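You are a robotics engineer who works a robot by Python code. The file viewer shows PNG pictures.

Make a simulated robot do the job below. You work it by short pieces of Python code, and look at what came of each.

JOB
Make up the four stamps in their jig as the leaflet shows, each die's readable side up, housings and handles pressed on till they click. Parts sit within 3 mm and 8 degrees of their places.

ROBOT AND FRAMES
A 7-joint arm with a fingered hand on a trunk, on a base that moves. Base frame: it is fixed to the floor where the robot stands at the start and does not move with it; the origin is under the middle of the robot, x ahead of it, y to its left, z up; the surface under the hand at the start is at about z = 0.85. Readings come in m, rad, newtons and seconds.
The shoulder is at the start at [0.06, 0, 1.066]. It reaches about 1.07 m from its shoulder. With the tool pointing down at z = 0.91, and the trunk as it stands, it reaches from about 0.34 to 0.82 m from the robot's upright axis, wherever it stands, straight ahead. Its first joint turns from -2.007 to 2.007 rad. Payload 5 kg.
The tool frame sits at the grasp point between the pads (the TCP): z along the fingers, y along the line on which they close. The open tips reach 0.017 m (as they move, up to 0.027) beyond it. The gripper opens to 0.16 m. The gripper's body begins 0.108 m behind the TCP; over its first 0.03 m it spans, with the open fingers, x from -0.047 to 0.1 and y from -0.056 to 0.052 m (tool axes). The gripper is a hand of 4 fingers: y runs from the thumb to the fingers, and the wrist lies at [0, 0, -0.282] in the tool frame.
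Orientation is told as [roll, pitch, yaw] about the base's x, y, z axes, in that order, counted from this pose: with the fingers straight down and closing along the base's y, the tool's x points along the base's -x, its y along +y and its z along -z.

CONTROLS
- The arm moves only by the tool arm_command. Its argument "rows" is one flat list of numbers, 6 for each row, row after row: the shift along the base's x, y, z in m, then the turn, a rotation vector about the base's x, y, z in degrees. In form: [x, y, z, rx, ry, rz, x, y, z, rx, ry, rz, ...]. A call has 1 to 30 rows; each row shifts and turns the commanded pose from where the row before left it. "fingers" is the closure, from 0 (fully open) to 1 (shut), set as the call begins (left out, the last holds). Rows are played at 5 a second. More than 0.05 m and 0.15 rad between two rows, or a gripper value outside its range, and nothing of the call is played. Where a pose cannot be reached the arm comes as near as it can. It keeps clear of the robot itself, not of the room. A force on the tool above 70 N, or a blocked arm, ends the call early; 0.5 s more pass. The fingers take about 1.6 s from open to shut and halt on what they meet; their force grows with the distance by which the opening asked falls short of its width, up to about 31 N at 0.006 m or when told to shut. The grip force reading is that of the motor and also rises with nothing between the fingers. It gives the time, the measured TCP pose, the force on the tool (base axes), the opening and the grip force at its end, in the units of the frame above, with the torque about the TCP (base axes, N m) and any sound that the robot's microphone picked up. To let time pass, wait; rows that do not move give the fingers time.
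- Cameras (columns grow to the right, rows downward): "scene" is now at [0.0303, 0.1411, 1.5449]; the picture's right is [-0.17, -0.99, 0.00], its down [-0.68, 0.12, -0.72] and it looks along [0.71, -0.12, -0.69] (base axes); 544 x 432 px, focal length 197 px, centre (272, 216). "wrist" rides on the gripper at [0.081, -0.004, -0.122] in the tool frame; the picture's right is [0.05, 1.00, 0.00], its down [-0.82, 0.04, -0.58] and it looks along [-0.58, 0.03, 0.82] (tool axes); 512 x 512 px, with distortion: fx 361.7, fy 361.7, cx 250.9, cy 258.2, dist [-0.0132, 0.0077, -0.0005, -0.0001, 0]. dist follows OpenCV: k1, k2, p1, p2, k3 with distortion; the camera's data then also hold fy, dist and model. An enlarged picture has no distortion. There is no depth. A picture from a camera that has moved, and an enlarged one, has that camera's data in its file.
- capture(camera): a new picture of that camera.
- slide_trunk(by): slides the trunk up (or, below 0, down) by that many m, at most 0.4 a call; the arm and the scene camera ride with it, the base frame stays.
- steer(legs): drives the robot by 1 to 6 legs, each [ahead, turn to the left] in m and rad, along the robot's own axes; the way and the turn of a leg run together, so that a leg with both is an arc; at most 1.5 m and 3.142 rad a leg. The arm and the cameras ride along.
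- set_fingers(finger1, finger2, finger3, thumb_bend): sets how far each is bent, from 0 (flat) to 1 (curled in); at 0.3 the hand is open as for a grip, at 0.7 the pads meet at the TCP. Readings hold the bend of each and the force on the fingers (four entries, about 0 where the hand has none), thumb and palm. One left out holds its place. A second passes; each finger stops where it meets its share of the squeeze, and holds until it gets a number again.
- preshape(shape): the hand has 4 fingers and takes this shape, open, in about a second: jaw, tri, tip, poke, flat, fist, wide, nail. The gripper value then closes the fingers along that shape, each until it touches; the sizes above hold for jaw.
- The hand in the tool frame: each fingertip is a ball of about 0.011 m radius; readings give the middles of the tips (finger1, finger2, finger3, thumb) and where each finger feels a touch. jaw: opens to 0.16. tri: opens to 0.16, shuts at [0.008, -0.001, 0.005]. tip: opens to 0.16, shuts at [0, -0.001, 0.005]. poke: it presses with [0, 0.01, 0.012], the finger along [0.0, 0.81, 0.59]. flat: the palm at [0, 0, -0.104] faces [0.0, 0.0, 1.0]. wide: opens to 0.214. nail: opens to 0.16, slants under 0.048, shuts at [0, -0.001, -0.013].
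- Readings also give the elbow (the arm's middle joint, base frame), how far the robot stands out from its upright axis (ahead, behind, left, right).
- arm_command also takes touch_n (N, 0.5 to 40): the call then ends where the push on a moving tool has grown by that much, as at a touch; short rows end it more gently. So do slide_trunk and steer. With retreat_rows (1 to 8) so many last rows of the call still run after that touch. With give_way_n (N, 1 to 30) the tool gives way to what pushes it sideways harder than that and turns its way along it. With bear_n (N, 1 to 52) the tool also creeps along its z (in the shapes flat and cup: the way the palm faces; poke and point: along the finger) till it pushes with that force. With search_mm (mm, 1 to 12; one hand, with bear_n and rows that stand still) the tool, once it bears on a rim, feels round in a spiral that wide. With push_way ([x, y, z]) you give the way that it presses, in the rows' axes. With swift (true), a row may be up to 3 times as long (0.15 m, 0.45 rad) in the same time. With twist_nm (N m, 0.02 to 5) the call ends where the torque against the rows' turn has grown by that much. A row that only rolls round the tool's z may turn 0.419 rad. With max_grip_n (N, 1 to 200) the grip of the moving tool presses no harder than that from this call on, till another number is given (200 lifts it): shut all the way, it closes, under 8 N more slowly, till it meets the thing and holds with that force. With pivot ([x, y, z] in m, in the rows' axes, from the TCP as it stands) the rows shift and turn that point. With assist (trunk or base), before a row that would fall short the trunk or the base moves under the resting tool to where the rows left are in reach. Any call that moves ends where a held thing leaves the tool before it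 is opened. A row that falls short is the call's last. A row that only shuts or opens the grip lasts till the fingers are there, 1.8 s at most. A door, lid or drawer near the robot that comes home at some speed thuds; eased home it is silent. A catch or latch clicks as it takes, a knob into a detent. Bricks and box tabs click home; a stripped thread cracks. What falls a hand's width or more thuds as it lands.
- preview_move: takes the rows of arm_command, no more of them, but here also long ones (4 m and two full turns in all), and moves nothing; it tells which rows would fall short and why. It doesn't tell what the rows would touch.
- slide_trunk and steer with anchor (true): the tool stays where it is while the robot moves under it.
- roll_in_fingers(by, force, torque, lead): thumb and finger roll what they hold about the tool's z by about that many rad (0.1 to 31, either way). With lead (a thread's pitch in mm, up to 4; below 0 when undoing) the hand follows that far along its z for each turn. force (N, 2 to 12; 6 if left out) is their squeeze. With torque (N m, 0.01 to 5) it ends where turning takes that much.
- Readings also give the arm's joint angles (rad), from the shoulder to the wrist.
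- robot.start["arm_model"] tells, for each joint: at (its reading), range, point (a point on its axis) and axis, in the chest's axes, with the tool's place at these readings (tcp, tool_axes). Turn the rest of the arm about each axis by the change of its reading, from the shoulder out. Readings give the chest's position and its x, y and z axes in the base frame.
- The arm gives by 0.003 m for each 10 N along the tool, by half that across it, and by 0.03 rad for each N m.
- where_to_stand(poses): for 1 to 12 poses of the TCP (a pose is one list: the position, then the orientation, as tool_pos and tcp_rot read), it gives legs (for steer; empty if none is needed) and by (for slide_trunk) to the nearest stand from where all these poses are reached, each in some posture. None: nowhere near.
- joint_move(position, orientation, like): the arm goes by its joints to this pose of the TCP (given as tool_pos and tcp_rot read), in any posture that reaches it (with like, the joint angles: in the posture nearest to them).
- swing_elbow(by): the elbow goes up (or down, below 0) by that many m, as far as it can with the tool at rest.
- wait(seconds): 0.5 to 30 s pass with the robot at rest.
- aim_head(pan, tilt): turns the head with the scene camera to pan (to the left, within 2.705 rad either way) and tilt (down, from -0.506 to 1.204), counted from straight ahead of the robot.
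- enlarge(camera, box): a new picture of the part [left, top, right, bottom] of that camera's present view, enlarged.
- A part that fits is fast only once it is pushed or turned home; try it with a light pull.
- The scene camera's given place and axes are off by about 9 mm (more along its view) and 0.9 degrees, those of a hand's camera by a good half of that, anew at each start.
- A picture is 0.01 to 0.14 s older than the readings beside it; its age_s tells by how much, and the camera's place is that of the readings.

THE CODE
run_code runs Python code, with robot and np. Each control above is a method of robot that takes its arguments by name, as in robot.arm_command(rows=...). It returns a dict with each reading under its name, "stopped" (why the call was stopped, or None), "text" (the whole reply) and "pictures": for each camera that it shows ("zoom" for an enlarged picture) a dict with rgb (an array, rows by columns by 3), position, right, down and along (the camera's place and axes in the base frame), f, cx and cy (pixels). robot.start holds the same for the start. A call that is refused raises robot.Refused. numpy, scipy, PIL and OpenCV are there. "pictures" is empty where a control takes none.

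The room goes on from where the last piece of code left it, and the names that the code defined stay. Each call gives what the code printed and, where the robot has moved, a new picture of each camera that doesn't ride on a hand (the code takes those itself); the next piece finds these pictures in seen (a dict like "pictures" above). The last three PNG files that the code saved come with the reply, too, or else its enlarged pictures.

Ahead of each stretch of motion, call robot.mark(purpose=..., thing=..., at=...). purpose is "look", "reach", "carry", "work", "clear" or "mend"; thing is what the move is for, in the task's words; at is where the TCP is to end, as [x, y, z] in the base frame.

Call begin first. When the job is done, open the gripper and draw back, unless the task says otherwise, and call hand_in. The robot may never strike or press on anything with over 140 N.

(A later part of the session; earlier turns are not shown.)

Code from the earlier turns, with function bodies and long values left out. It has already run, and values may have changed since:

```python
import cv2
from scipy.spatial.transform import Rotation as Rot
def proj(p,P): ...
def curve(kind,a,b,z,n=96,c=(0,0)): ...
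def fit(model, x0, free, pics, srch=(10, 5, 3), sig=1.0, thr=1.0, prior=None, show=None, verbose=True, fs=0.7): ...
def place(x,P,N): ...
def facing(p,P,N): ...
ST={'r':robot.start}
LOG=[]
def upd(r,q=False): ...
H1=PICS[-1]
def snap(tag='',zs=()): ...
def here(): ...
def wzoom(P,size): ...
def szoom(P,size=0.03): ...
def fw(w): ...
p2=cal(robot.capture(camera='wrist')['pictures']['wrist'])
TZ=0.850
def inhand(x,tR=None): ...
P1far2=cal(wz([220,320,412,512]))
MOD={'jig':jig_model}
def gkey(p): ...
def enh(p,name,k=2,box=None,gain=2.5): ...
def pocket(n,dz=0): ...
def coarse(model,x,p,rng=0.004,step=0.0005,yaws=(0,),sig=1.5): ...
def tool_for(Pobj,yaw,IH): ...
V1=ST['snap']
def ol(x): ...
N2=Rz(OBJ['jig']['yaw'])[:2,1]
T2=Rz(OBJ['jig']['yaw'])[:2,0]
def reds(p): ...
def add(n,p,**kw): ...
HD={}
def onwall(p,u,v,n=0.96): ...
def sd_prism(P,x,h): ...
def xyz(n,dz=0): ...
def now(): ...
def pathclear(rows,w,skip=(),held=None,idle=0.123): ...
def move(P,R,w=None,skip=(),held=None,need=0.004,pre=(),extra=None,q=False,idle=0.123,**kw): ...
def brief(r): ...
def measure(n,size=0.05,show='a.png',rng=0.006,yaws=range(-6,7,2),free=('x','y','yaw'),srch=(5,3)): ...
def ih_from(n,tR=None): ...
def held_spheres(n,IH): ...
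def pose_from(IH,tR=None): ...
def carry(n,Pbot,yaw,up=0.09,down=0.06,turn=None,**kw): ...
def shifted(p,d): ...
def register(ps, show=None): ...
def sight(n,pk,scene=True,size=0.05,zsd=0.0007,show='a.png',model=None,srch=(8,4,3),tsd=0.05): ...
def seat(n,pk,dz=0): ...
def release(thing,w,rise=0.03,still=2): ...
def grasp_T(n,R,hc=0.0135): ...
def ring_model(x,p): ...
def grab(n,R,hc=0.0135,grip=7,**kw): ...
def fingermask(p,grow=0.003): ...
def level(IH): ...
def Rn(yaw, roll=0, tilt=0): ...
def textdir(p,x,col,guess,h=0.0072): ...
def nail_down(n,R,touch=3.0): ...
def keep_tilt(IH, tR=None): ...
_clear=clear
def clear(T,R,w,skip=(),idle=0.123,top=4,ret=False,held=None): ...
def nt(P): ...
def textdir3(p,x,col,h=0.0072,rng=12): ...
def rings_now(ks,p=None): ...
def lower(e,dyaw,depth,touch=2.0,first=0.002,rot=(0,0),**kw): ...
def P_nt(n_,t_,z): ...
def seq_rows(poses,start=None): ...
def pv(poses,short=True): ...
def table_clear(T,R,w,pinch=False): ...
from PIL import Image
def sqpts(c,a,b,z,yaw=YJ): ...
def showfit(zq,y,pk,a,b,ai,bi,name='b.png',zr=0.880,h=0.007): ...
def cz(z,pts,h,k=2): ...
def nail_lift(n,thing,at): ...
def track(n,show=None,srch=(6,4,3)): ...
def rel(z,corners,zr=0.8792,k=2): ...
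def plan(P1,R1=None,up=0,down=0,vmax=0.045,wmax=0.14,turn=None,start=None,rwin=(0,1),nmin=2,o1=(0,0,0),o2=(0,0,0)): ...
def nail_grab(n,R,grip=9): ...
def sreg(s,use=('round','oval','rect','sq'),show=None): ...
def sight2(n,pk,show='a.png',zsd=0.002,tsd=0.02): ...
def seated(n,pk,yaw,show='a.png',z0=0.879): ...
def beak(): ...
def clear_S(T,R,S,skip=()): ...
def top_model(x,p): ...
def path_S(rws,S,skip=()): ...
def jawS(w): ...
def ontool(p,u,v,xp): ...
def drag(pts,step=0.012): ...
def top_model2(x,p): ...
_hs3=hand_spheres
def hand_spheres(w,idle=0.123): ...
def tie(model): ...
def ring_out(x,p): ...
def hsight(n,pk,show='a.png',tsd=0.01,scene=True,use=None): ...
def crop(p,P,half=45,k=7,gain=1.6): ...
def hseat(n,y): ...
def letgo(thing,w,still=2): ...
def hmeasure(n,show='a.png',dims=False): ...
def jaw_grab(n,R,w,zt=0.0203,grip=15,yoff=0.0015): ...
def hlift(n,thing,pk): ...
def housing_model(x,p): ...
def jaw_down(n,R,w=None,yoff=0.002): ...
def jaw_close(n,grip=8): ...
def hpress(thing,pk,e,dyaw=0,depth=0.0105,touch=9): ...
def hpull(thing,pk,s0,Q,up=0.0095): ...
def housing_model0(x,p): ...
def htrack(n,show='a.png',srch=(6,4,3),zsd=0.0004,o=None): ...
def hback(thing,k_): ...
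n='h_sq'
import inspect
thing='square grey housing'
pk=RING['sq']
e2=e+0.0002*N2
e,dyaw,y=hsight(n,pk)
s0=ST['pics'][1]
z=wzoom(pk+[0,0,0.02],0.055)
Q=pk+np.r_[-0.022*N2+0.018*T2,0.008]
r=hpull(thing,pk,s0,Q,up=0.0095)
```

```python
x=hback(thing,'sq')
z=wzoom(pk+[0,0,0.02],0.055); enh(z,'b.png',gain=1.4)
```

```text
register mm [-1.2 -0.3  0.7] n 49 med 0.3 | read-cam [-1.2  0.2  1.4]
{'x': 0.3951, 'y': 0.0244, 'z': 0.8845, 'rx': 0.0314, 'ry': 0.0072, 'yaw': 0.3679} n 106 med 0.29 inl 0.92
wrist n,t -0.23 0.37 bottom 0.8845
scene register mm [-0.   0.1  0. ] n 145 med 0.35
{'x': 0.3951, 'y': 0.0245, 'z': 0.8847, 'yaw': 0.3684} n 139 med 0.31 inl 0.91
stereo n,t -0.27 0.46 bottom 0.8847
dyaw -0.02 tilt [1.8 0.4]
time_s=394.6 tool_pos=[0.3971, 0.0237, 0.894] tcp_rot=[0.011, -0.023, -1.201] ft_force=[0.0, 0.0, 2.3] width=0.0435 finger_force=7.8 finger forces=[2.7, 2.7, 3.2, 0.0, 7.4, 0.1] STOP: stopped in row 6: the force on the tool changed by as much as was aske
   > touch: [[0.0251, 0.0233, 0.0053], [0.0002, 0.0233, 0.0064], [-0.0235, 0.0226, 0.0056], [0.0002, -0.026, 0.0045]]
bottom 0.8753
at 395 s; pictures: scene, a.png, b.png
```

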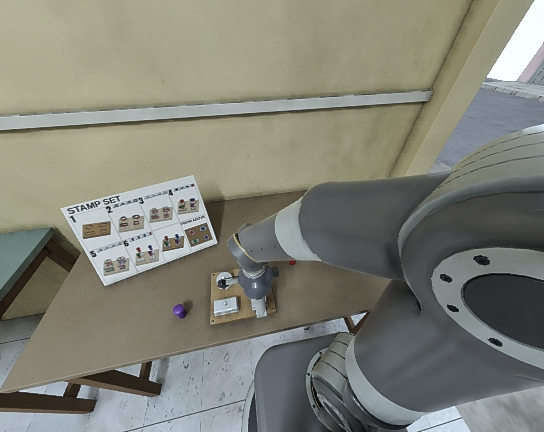

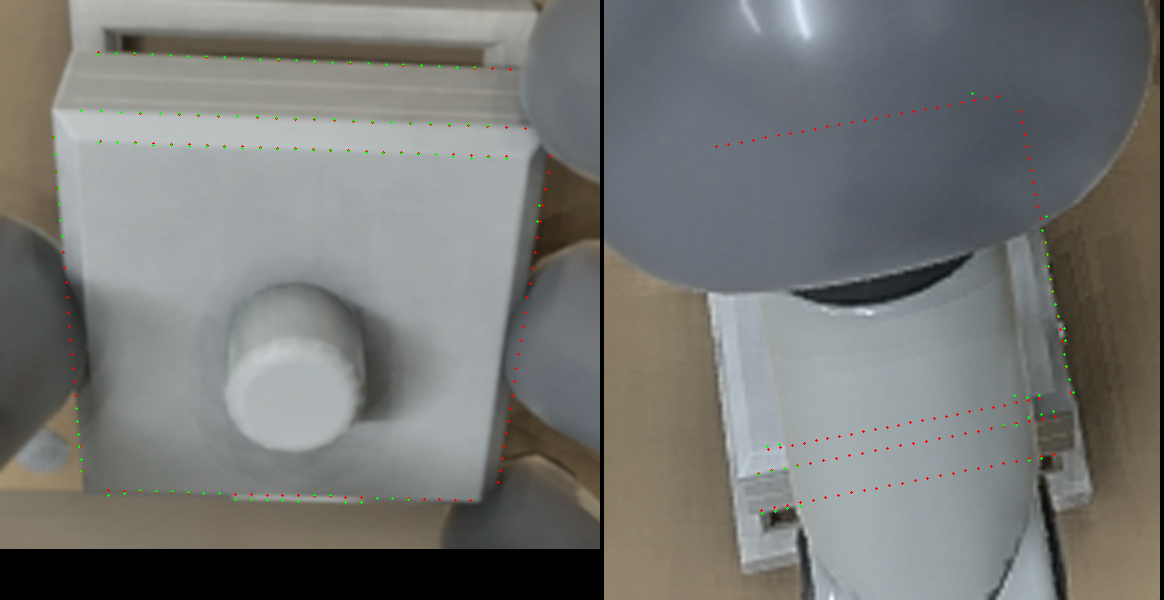

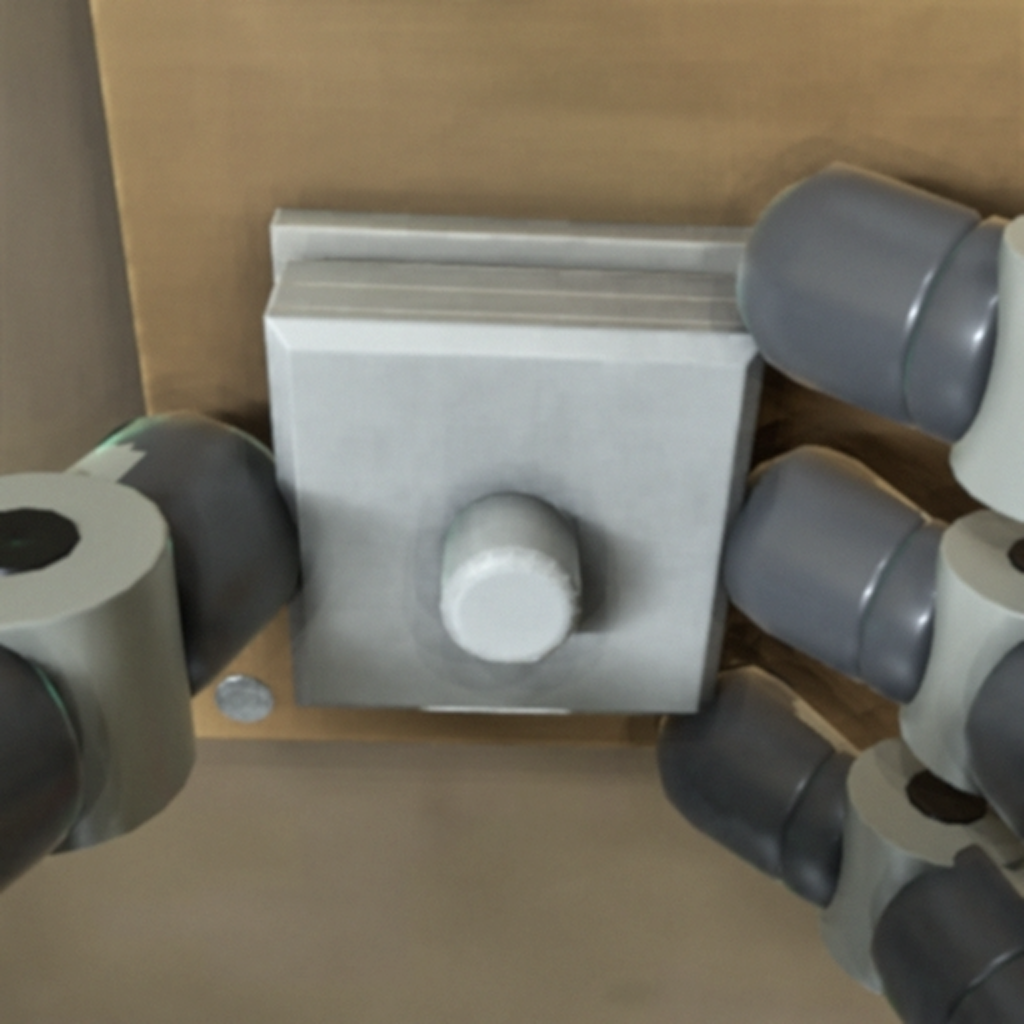

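```python
hseat(n,dict(x=pk[0],y=pk[1],yaw=y['yaw']))
a=robot.enlarge(camera='scene',box=[128,212,220,276])['pictures']['zoom']; Image.fromarray(a['rgb']).save('a.png'); print(a['rgb'].shape)
s=szoom(HD['purple']-[0,0,0.022],0.04); enh(s,'b.png',gain=1.3); print(s['rgb'].shape,s['position'],s['f']); ST['sp']=s
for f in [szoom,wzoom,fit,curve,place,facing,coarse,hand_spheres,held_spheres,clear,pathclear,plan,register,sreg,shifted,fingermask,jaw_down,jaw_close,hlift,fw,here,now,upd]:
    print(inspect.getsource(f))
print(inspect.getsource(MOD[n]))
```

```text
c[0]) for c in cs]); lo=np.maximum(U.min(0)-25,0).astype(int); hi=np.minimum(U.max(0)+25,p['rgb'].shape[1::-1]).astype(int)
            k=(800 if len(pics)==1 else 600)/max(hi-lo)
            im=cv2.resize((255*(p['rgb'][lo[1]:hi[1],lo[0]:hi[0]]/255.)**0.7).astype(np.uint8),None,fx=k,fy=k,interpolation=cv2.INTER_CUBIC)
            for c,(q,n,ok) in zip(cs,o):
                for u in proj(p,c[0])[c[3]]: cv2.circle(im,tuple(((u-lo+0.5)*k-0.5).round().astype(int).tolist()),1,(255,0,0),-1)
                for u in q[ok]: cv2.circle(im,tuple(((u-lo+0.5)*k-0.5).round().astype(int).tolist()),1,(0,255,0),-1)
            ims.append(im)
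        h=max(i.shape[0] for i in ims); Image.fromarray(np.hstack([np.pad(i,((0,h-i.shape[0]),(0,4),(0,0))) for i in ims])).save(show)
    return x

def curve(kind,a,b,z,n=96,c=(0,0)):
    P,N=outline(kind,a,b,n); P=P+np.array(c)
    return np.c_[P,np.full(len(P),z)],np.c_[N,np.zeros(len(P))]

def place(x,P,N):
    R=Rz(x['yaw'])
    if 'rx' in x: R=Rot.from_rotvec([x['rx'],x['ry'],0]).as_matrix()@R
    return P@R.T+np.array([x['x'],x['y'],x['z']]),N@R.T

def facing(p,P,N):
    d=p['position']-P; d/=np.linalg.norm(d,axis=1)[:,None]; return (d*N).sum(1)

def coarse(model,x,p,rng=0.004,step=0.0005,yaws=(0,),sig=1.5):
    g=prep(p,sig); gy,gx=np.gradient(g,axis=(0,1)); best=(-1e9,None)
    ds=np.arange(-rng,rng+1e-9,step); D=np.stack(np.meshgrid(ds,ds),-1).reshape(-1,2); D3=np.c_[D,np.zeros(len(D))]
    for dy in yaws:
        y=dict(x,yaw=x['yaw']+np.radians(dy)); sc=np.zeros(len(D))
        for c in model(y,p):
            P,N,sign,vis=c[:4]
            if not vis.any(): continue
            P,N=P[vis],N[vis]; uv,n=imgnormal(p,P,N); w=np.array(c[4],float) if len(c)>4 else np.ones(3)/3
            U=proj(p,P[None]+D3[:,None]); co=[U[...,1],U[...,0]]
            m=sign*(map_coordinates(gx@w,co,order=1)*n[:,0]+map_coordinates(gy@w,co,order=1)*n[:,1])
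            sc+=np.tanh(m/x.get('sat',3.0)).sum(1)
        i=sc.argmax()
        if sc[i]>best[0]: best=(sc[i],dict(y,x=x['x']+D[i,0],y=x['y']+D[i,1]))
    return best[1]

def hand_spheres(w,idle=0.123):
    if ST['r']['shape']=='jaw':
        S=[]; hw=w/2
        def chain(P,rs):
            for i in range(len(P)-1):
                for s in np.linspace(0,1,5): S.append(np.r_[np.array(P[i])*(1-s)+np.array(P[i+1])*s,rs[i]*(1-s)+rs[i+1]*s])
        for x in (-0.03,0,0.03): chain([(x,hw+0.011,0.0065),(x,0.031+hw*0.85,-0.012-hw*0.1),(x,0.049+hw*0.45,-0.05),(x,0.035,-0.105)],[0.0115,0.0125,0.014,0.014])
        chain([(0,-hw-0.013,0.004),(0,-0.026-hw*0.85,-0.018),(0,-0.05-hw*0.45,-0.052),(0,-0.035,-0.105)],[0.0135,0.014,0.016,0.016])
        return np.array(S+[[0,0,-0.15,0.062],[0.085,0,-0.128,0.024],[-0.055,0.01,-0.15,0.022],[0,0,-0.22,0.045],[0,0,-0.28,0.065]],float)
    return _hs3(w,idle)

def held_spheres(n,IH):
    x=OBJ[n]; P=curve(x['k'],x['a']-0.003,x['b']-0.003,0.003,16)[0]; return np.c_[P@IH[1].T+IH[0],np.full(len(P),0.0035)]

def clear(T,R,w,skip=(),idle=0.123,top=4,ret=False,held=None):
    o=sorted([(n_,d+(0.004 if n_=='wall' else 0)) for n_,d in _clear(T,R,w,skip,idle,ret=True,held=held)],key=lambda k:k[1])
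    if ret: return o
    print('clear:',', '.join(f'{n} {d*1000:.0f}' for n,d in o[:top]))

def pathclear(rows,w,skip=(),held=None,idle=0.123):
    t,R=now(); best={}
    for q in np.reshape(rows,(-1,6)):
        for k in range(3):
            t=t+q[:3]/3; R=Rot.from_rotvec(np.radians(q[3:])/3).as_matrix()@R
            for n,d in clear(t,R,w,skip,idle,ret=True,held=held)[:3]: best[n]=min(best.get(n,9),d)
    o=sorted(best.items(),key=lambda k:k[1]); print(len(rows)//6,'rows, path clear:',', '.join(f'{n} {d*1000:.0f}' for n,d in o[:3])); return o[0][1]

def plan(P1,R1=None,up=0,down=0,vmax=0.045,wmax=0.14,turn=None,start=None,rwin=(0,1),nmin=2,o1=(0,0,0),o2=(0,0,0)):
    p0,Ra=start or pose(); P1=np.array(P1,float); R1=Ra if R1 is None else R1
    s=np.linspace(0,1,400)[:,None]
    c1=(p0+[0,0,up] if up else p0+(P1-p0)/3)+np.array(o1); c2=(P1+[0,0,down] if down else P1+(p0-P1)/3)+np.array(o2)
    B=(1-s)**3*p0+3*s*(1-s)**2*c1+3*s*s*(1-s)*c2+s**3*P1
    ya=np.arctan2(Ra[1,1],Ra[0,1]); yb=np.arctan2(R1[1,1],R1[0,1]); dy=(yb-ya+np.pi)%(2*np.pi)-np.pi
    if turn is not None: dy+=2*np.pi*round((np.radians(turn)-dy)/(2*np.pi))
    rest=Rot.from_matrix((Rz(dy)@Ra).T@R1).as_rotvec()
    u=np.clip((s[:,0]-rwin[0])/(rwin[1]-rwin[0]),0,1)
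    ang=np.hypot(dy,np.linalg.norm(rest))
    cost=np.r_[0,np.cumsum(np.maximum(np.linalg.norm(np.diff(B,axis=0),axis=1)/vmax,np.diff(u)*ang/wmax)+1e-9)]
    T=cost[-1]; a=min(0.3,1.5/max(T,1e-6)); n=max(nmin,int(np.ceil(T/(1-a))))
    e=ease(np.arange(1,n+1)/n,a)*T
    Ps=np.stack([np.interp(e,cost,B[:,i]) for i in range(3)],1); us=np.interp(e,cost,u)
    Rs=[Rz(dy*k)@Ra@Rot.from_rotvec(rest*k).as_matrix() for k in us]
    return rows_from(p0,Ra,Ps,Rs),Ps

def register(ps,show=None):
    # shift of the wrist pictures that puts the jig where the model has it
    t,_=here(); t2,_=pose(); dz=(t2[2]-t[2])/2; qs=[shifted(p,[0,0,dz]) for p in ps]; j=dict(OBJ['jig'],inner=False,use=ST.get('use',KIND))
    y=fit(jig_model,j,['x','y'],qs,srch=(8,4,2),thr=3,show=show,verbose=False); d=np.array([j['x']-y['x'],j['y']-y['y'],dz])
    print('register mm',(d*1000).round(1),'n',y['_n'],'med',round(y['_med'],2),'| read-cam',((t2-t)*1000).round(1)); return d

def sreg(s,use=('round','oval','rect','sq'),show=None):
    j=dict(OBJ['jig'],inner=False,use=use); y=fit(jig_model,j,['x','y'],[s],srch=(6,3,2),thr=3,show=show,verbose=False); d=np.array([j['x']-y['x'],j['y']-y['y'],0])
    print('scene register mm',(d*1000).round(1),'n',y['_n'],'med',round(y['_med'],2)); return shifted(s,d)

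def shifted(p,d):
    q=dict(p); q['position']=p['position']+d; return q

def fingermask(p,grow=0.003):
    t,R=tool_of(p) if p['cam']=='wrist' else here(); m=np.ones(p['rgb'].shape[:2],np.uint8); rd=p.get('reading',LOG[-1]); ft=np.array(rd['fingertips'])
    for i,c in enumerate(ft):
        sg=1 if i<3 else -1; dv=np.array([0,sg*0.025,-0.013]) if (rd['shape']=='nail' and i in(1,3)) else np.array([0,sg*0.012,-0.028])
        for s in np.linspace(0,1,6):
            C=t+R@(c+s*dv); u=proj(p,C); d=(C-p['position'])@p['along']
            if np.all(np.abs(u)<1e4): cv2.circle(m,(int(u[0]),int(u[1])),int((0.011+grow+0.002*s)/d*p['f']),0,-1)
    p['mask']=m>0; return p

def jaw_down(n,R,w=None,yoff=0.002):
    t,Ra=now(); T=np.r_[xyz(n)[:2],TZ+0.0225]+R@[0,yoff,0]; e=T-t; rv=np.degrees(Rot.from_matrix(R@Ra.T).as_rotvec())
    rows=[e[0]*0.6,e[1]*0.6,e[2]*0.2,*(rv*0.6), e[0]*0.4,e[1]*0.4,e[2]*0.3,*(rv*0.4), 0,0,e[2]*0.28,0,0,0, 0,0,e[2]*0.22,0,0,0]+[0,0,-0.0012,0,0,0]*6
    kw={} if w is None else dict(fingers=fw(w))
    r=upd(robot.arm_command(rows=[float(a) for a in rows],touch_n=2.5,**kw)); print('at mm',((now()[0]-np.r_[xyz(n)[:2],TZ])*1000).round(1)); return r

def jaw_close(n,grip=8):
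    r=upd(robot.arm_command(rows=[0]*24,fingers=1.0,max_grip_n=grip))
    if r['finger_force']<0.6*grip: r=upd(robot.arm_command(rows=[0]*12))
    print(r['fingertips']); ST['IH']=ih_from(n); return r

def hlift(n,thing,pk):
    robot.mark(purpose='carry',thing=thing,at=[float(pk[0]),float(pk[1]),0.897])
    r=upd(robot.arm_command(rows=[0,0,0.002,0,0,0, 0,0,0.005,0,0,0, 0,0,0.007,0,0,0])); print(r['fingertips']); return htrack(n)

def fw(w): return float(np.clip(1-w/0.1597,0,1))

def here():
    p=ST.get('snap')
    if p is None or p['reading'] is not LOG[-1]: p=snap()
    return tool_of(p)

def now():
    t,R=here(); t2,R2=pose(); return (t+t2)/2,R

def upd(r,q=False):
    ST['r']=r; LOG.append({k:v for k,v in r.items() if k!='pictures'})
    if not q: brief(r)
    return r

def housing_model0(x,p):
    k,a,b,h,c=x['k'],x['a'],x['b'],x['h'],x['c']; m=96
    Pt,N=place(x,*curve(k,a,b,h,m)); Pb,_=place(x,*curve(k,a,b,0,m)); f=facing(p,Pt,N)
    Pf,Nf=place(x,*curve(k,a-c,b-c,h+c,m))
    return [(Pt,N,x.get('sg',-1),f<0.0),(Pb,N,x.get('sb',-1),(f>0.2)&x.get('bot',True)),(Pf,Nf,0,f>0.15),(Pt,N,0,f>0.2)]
at 395 s; pictures: a.png, b.png
```

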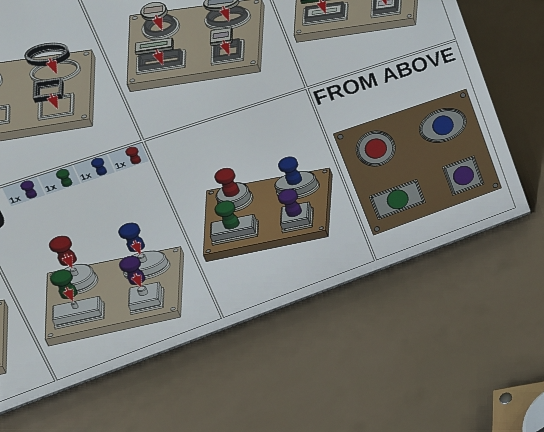

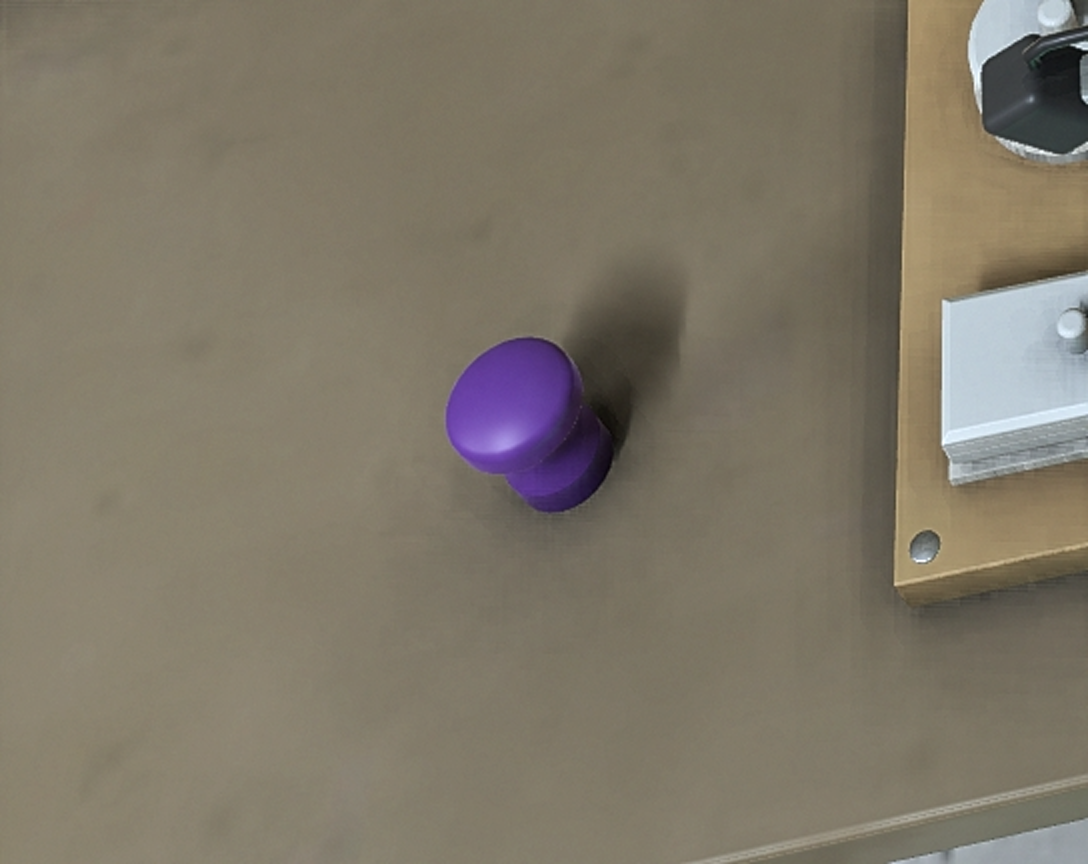

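```python
for l in LOG:
    if l.get('shape')=='tip': print(l['time_s'],l['width'],l['finger_force'],l['fingertips'],l['bend'])
p=snap(); Image.fromarray(p['rgb']).save('a.png')
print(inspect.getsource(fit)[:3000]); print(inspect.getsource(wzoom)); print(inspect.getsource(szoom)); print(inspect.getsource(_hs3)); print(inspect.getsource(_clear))
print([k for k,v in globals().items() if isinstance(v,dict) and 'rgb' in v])
```

```text
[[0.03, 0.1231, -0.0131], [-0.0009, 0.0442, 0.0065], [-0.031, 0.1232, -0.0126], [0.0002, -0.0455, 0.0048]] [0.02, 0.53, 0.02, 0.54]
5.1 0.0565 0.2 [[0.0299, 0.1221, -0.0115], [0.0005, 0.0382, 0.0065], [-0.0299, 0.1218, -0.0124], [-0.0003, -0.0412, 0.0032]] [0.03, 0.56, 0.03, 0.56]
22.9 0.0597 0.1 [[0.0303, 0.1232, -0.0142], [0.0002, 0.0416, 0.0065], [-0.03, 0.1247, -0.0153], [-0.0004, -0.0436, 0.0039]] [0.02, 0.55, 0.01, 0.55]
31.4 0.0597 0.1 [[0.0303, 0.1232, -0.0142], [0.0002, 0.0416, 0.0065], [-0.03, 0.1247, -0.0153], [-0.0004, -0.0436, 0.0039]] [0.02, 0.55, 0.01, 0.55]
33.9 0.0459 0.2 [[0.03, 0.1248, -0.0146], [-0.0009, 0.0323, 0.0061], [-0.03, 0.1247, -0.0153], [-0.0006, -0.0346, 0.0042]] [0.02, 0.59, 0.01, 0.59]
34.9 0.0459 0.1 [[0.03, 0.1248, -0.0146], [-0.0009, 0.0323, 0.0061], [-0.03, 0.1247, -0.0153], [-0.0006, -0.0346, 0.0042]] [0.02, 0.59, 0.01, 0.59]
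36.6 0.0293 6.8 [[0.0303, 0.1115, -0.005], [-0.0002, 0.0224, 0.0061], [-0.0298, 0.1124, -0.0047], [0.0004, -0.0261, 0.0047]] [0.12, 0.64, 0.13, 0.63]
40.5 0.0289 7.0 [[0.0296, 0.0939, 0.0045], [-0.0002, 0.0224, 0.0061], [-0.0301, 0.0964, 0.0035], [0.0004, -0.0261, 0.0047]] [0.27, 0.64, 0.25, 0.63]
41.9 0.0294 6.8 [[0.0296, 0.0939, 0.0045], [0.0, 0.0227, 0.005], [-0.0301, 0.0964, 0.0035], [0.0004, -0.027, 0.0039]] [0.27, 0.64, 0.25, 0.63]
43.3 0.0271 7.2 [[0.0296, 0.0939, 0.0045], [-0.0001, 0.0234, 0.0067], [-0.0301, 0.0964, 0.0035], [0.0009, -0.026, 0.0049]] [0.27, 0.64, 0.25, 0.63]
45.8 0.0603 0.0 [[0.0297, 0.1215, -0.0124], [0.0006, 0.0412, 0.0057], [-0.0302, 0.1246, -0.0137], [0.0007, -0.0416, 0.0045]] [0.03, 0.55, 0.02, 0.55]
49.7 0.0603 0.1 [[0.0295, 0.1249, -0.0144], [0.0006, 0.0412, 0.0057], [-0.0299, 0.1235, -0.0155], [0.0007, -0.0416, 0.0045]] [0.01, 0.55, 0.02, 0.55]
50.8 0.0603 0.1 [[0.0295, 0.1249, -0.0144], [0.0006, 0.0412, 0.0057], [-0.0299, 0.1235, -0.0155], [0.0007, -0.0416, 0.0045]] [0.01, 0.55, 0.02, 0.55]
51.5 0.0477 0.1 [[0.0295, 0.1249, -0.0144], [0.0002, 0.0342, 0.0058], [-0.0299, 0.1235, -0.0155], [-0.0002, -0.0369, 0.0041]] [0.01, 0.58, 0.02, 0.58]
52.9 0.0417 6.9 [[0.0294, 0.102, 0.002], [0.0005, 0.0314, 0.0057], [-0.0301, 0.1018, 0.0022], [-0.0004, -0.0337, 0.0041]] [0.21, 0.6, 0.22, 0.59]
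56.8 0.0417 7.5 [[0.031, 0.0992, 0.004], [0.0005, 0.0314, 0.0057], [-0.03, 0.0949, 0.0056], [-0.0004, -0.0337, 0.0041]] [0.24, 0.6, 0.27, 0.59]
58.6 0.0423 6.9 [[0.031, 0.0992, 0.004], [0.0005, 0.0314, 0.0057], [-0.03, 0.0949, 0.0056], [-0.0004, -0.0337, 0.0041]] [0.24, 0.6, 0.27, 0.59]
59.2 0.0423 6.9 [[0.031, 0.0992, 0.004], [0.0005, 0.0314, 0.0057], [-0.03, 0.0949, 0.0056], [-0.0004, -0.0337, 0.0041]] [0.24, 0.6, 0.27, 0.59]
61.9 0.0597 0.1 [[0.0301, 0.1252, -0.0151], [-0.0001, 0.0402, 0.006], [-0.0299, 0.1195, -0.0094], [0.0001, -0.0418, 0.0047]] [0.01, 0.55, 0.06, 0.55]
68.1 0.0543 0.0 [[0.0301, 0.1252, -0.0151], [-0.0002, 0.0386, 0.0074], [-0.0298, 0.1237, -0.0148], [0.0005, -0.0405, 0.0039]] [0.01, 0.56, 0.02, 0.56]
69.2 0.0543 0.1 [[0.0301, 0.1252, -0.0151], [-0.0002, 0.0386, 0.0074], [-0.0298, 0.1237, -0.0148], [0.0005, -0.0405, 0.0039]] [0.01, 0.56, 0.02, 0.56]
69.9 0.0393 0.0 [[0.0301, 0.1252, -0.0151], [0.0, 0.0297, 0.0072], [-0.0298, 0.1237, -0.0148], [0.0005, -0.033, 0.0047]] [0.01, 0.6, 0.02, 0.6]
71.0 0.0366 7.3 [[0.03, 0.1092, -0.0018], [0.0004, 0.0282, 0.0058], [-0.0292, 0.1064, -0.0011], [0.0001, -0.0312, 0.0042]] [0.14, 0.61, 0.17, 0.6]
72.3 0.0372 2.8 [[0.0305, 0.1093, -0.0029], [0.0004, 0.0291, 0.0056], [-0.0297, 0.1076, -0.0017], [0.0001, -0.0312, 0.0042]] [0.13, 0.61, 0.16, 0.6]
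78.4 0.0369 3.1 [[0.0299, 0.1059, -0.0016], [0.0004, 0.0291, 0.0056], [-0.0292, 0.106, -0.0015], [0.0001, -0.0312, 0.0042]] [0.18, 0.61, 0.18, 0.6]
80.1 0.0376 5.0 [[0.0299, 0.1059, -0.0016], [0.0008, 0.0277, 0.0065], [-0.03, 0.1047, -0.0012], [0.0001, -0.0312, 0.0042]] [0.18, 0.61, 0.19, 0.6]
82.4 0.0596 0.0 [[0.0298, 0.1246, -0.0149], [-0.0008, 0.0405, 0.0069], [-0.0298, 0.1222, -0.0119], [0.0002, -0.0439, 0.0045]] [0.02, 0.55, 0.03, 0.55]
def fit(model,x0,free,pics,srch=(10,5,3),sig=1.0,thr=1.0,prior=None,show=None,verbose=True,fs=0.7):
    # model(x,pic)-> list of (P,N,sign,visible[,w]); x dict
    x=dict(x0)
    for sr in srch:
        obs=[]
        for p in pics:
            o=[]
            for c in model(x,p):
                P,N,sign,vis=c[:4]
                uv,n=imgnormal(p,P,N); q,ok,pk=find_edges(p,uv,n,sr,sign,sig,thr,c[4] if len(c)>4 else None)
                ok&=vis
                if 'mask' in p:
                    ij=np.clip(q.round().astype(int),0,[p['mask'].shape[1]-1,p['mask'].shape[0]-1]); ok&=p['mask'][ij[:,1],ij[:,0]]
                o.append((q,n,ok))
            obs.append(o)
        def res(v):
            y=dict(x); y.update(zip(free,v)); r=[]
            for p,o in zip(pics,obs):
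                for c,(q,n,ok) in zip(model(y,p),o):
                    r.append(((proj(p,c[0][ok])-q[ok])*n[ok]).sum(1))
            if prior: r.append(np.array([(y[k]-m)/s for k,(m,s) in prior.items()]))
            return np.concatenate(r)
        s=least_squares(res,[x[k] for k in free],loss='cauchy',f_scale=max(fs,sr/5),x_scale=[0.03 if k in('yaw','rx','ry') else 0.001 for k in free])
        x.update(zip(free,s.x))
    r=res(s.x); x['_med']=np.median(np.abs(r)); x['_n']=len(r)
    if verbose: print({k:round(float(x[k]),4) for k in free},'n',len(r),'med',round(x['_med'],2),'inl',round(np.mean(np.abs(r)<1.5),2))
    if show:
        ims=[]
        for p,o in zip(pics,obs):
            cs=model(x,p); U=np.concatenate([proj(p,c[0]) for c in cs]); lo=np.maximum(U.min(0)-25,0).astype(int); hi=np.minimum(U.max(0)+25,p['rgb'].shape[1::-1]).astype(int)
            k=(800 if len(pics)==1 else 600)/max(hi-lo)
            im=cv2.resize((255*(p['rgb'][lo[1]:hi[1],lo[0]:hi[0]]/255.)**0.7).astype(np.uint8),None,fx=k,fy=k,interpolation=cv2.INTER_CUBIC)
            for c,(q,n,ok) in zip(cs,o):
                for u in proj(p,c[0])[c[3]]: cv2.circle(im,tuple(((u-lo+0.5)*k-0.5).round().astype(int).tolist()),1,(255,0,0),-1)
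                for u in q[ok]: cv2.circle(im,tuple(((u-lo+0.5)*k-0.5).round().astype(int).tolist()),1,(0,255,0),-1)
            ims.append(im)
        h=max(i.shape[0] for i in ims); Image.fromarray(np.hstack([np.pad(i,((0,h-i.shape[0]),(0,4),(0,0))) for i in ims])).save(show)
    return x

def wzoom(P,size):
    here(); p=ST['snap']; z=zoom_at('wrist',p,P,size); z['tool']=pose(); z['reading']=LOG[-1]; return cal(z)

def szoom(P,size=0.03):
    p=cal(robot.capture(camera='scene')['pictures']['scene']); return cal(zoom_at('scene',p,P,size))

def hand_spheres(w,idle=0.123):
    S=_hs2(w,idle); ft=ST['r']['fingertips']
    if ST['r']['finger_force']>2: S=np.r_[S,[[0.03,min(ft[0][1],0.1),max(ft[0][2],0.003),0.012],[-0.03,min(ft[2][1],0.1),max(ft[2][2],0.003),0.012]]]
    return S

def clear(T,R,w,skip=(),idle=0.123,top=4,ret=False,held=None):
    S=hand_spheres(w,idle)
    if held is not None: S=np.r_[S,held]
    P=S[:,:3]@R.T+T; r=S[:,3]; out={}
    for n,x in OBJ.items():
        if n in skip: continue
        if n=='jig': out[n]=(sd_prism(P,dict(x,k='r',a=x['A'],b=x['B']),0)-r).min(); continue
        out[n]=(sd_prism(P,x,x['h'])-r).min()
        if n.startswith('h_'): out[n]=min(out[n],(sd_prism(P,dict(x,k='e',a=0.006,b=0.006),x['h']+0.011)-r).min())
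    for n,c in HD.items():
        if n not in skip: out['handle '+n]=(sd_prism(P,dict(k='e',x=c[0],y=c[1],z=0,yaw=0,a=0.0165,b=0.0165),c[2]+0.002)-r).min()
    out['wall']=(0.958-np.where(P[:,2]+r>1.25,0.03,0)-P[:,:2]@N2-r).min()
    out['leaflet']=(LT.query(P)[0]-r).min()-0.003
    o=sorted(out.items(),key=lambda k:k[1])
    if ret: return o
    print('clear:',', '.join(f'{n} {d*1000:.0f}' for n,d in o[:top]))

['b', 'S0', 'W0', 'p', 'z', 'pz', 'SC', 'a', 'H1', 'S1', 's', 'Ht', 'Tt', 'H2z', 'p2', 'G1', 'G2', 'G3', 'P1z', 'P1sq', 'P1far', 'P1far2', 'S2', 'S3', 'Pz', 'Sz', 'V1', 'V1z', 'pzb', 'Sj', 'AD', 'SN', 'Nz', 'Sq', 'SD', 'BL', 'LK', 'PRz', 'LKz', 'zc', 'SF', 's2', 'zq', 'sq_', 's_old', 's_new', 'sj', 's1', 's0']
at 395 s; pictures: a.png
```

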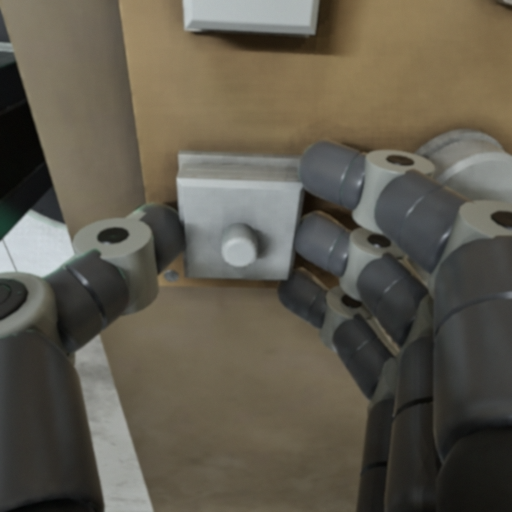

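```python
c=[]
for k,v in list(globals().items()):
    if isinstance(v,dict) and 'rgb' in v and 'position' in v:
        for h,P in HD.items():
            C=P-[0,0,0.022]; d=(C-v['position'])@v['along']
            if d<=0: continue
            u=proj(v,C); H,W=v['rgb'].shape[:2]
            if 10<u[0]<W-10 and 10<u[1]<H-10:
                dv=v['position']-C; c.append((k,h,round(v['f']/d/1000,2),round(np.degrees(np.arcsin(dv[2]/np.linalg.norm(dv)))),v.get('cam'),u.round()))
for x in c: print(x)
```

```text
('S0', 'red', np.float64(0.54), 49, 'scene', array([312., 174.]))
('S0', 'blue', np.float64(0.47), 42, 'scene', array([273., 118.]))
('S0', 'green', np.float64(0.45), 37, 'scene', array([430.,  98.]))
('S0', 'purple', np.float64(0.72), 65, 'scene', array([130., 345.]))
('W0', 'red', np.float64(0.93), 66, 'wrist', array([234., 184.]))
('W0', 'blue', np.float64(0.74), 48, 'wrist', array([258., 300.]))
('p', 'red', np.float64(1.4), 28, 'wrist', array([415., 405.]))
('pz', 'blue', np.float64(1.79), 48, 'wrist', array([ 67., 243.]))
('SC', 'red', np.float64(0.23), 49, 'scene', array([302., 234.]))
('SC', 'blue', np.float64(0.2), 42, 'scene', array([286., 210.]))
('SC', 'green', np.float64(0.19), 37, 'scene', array([352., 202.]))
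('SC', 'purple', np.float64(0.3), 65, 'scene', array([225., 306.]))
('H1', 'red', np.float64(0.76), 24, 'wrist', array([167., 466.]))
('H1', 'blue', np.float64(0.69), 21, 'wrist', array([279., 490.]))
('H1', 'purple', np.float64(1.56), 64, 'wrist', array([128., 152.]))
('S1', 'red', np.float64(0.23), 49, 'scene', array([302., 234.]))
('S1', 'blue', np.float64(0.2), 42, 'scene', array([285., 210.]))
('S1', 'green', np.float64(0.19), 37, 'scene', array([352., 202.]))
('S1', 'purple', np.float64(0.3), 65, 'scene', array([225., 306.]))
('s', 'purple', np.float64(1.87), 60, 'scene', array([272., 215.]))
('p2', 'purple', np.float64(2.34), 52, 'wrist', array([ 45., 197.]))
('P1far', 'red', np.float64(3.53), 35, 'wrist', array([499., 172.]))
('P1far2', 'red', np.float64(3.53), 35, 'wrist', array([180., 172.]))
('S3', 'red', np.float64(1.36), 49, 'scene', array([424., 102.]))
('Sz', 'red', np.float64(1.37), 49, 'scene', array([422.,  89.]))
('V1', 'red', np.float64(1.15), 43, 'wrist', array([281., 330.]))
('V1', 'blue', np.float64(1.06), 33, 'wrist', array([456., 351.]))
('V1', 'green', np.float64(0.68), 20, 'wrist', array([288., 497.]))
('pzb', 'purple', np.float64(0.75), 65, 'scene', array([ 12., 120.]))
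('Sj', 'red', np.float64(1.38), 50, 'scene', array([412.,  48.]))
('AD', 'red', np.float64(1.48), 60, 'wrist', array([165., 212.]))
('AD', 'blue', np.float64(1.2), 44, 'wrist', array([358., 305.]))
('AD', 'green', np.float64(0.8), 24, 'wrist', array([129., 460.]))
('SN', 'red', np.float64(0.26), 56, 'scene', array([293., 261.]))
('SN', 'blue', np.float64(0.22), 48, 'scene', array([289., 228.]))
('SN', 'green', np.float64(0.23), 44, 'scene', array([370., 238.]))
('SN', 'purple', np.float64(0.31), 60, 'scene', array([181., 313.]))
('SF', 'red', np.float64(1.39), 50, 'scene', array([ 20., 107.]))
('s2', 'red', np.float64(1.38), 50, 'scene', array([458.,  30.]))
('sq_', 'red', np.float64(1.38), 50, 'scene', array([458.,  30.]))
('s_old', 'red', np.float64(1.38), 50, 'scene', array([478., 143.]))
('s_new', 'red', np.float64(1.53), 56, 'scene', array([498., 130.]))
at 395 s; pictures: none, as the robot has not moved
```

```python
ims=[]
for v,h,half in [(P1far2,'red',110),(V1,'red',36),(H1,'red',24),(p2,'purple',60)]:
    u=proj(v,HD[h]-[0,0,0.022]); M=np.array([[1,0,-(u[0]-half)],[0,1,-(u[1]-half)]],float)*(300/half)
    ims.append(cv2.warpAffine((255*(v['rgb']/255.)**0.65).astype(np.uint8),M,(600,600),flags=cv2.INTER_CUBIC))
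Image.fromarray(np.vstack([np.hstack(ims[:2]),np.hstack(ims[2:])])).save('a.png')
```

```text
at 395 s; pictures: a.png
```

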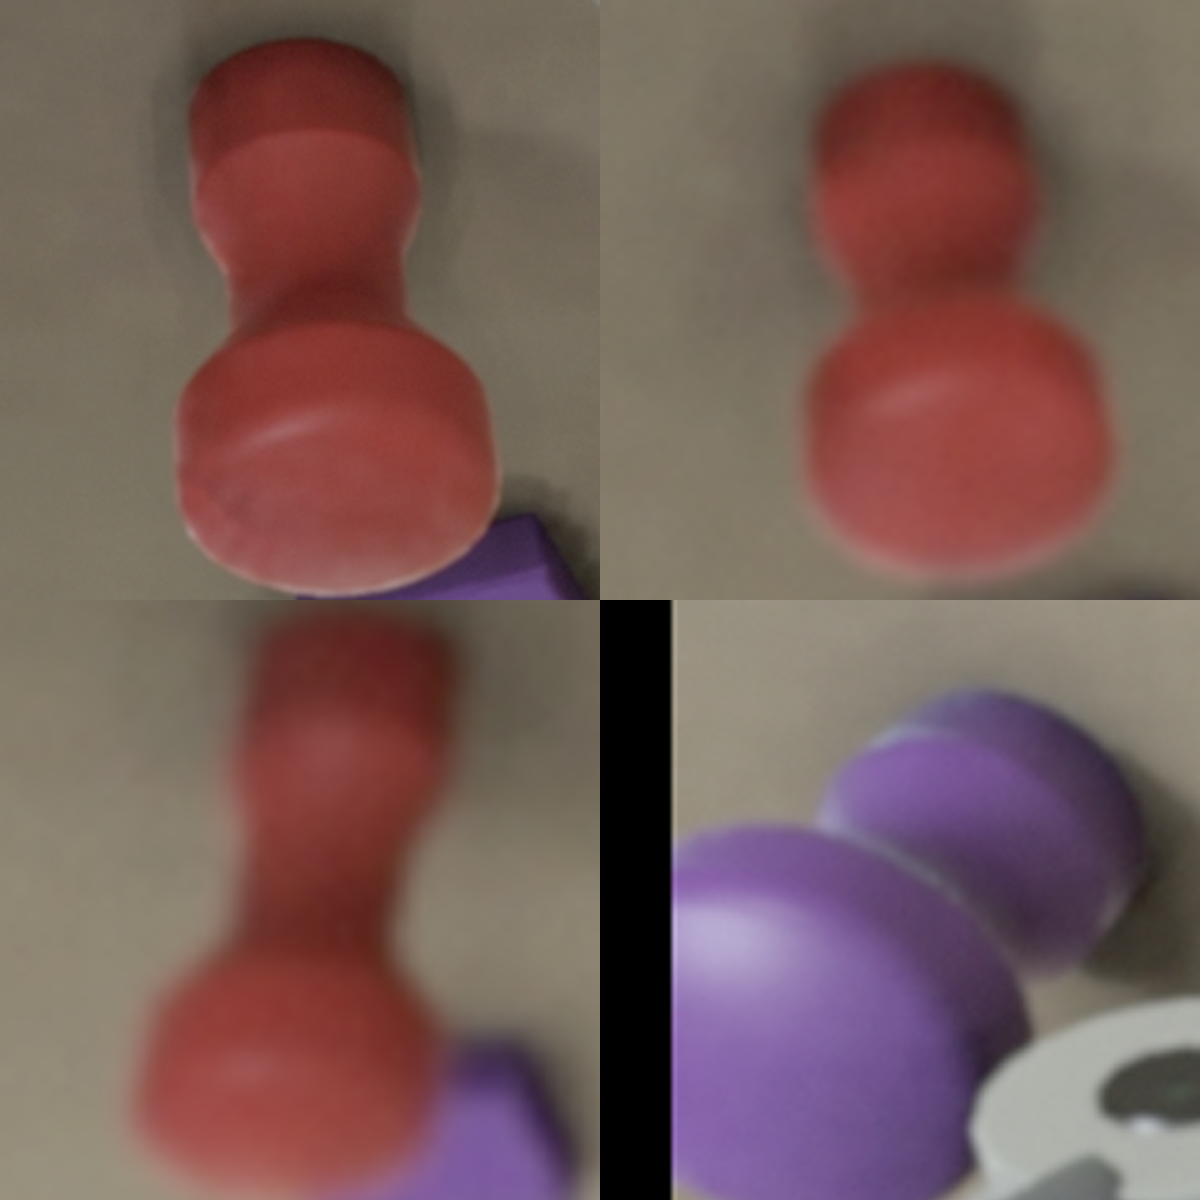

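```python
CW={'red':(1,-0.5,-0.5),'purple':(0.25,-1,0.75),'blue':(-0.75,-0.25,1),'green':(-0.6,1,-0.4)}
PROF=dict(rb=0.012,hb=0.012,z1=0.022,rw=0.0085,z2=0.030,z3=0.038,rk=0.0152,z4=0.044,z5=0.047,r5=0.0125,H=0.049)
def prof(x): return np.array([(0,x['rb']),(x['hb'],x['rb']),(x['z1'],x['rw']),(x['z2'],x.get('rw2',x['rw'])),(x['z3'],x['rk']),(x['z4'],x['rk']),(x['z5'],x['r5']),(x['H'],0.004)])
def rev_vis(Pl,cl,pr):
    d=cl-Pl; d/=np.linalg.norm(d,axis=1)[:,None]; s=np.linspace(0.003,0.07,45)
    Q=Pl[:,None]+s[None,:,None]*d[:,None]; rr=np.interp(Q[...,2],pr[:,0],pr[:,1],left=-1,right=-1)
    return ~(np.hypot(Q[...,0],Q[...,1])<rr+0.0004*(s>0.012)-0.0003*(s<=0.012)).any(1)
def rev_model(x,p,pr,w,m=48,crease=(1,),bottom=True,sgn=-1):
    Rm=Rot.from_rotvec([x.get('rx',0),x.get('ry',0),0]).as_matrix(); o=np.array([x['x'],x['y'],x['z']]); cl=Rm.T@(p['position']-o)
    az=np.arctan2(cl[1],cl[0]); D=np.hypot(cl[0],cl[1]); th=az+np.linspace(0,2*np.pi,m,endpoint=False)+np.pi/m; U=np.c_[np.cos(th),np.sin(th),0*th]; Tn=np.c_[-np.sin(th),np.cos(th),0*th]
    dz=np.diff(pr,axis=0); nn=np.c_[dz[:,0],-dz[:,1]]/np.linalg.norm(dz,axis=1)[:,None]; nn=np.r_[[[0,-1]],nn,[[0,1]]]  # (radial, z) normals of the faces
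    out=[]
    for i,(z_,r_) in enumerate(pr):
        P=U*r_+[0,0,z_]; v=cl-P; v/=np.linalg.norm(v,axis=1)[:,None]; f=[(v*(U*nn[j,0]+[0,0,nn[j,1]])).sum(1) for j in (i,i+1)]
        convex=nn[i,0]*nn[i+1,1]-nn[i,1]*nn[i+1,0]>0
        if not convex or (i==0 and not bottom): continue
        vis=rev_vis(P,cl,pr); Nn=U*(nn[i,0]+nn[i+1,0])+[0,0,nn[i,1]+nn[i+1,1]]; Nn/=np.linalg.norm(Nn,axis=1)[:,None]
        out.append((P@Rm.T+o,(Nn@Rm.T,Tn@Rm.T),sgn,(f[0]*f[1]<0)&vis,w))
        if i in crease: out.append((P@Rm.T+o,(U@Rm.T,Tn@Rm.T),0,(f[0]>0.15)&(f[1]>0.15)&vis))
    for i in range(len(pr)-1):
        nr,nz=nn[i+1]; c=(pr[i,1]*nr-(cl[2]-pr[i,0])*nz)/(D*nr); ok=abs(c)<0.98; a=np.arccos(np.clip(c,-0.98,0.98)); s=np.linspace(0.15,0.85,6)
        for sg in (-1,1):
            u=np.array([np.cos(az+sg*a),np.sin(az+sg*a),0]); A=u*pr[i,1]+[0,0,pr[i,0]]; B=u*pr[i+1,1]+[0,0,pr[i+1,0]]; P=A+s[:,None]*(B-A)
            T=np.tile((B-A)/np.linalg.norm(B-A),(6,1)); Nn=np.tile(u*nr+[0,0,nz],(6,1))
            out.append((P@Rm.T+o,(Nn@Rm.T,T@Rm.T),sgn,rev_vis(P,cl,pr)&ok,w))
    return out
def handle_model(x,p): return rev_model(x,p,prof(x),CW[x['col']])
x0=dict(PROF,x=HD['red'][0],y=HD['red'][1],z=TZ,yaw=0,col='red')
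y=fit(handle_model,x0,['x','y'],[P1far2],srch=(12,8),thr=1)
y=fit(handle_model,y,['x','y','rb','hb','z1','rw','z2','z3','rk','z4','z5','r5'],[P1far2],srch=(8,5,3,3),thr=1,show='a.png',prior={k:(PROF[k],0.002) for k in ['z1','z2','z3','z4','z5','r5']}); yr=y
x0=dict(y,x=HD['purple'][0],y=HD['purple'][1],col='purple')
y=fit(handle_model,x0,['x','y'],[ST['sp']],srch=(10,6,3),thr=1,show='b.png'); yp=y
```

```text
{'x': 0.5733, 'y': -0.0716} n 140 med 1.44 inl 0.52
Traceback (most recent call last):
  File "code208", line 30, in <module>
    y=fit(handle_model,y,['x','y','rb','hb','z1','rw','z2','z3','rk','z4','z5','r5'],[P1far2],srch=(8,5,3,3),thr=1,show='a.png',prior={k:(PROF[k],0.002) for k in ['z1','z2','z3','z4','z5','r5']}); yr=y
  File "code10", line 57, in fit
    s=least_squares(res,[x[k] for k in free],loss='cauchy',f_scale=max(fs,sr/5),x_scale=[0.03 if k in('yaw','rx','ry') else 0.001 for k in free])
  File "code10", line 54, in res
    r.append(((proj(p,c[0][ok])-q[ok])*n[ok]).sum(1))
                      ~~~~^^^^
IndexError: boolean index did not match indexed array along axis 0; size of axis is 6 but size of corresponding boolean axis is 48
at 395 s; pictures: none, as the robot has not moved
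```

```python
src=inspect.getsource(rev_model).replace("        if not convex or (i==0 and not bottom): continue\n","").replace("vis=rev_vis(P,cl,pr); Nn=","vis=(rev_vis(P,cl,pr) if x.get('vis',True) else np.ones(m,bool))&bool(convex and (i>0 or bottom)); Nn=")
exec(src)
x0=dict(PROF,x=0.5733,y=-0.0716,z=TZ,yaw=0,col='red')
y=fit(handle_model,x0,['x','y','rb','hb','z1','rw','z2','z3','rk','z4','z5','r5'],[P1far2],srch=(8,5,3,3),thr=1,show='a.png',prior={k:(PROF[k],0.002) for k in ['z1','z2','z3','z4','z5','r5']}); yr=y
x0=dict(y,x=HD['purple'][0],y=HD['purple'][1],col='purple')
y=fit(handle_model,x0,['x','y'],[ST['sp']],srch=(10,6,3),thr=1,show='b.png'); yp=y
```

```text
{'x': 0.5737, 'y': -0.0719, 'rb': 0.0123, 'hb': 0.0119, 'z1': 0.0203, 'rw': 0.0094, 'z2': 0.0295, 'z3': 0.0377, 'rk': 0.0158, 'z4': 0.0461, 'z5': 0.0479, 'r5': 0.0147} n 158 med 0.24 inl 0.99
{'x': 0.3158, 'y': 0.2647} n 114 med 0.25 inl 0.98
at 395 s; pictures: a.png, b.png
```

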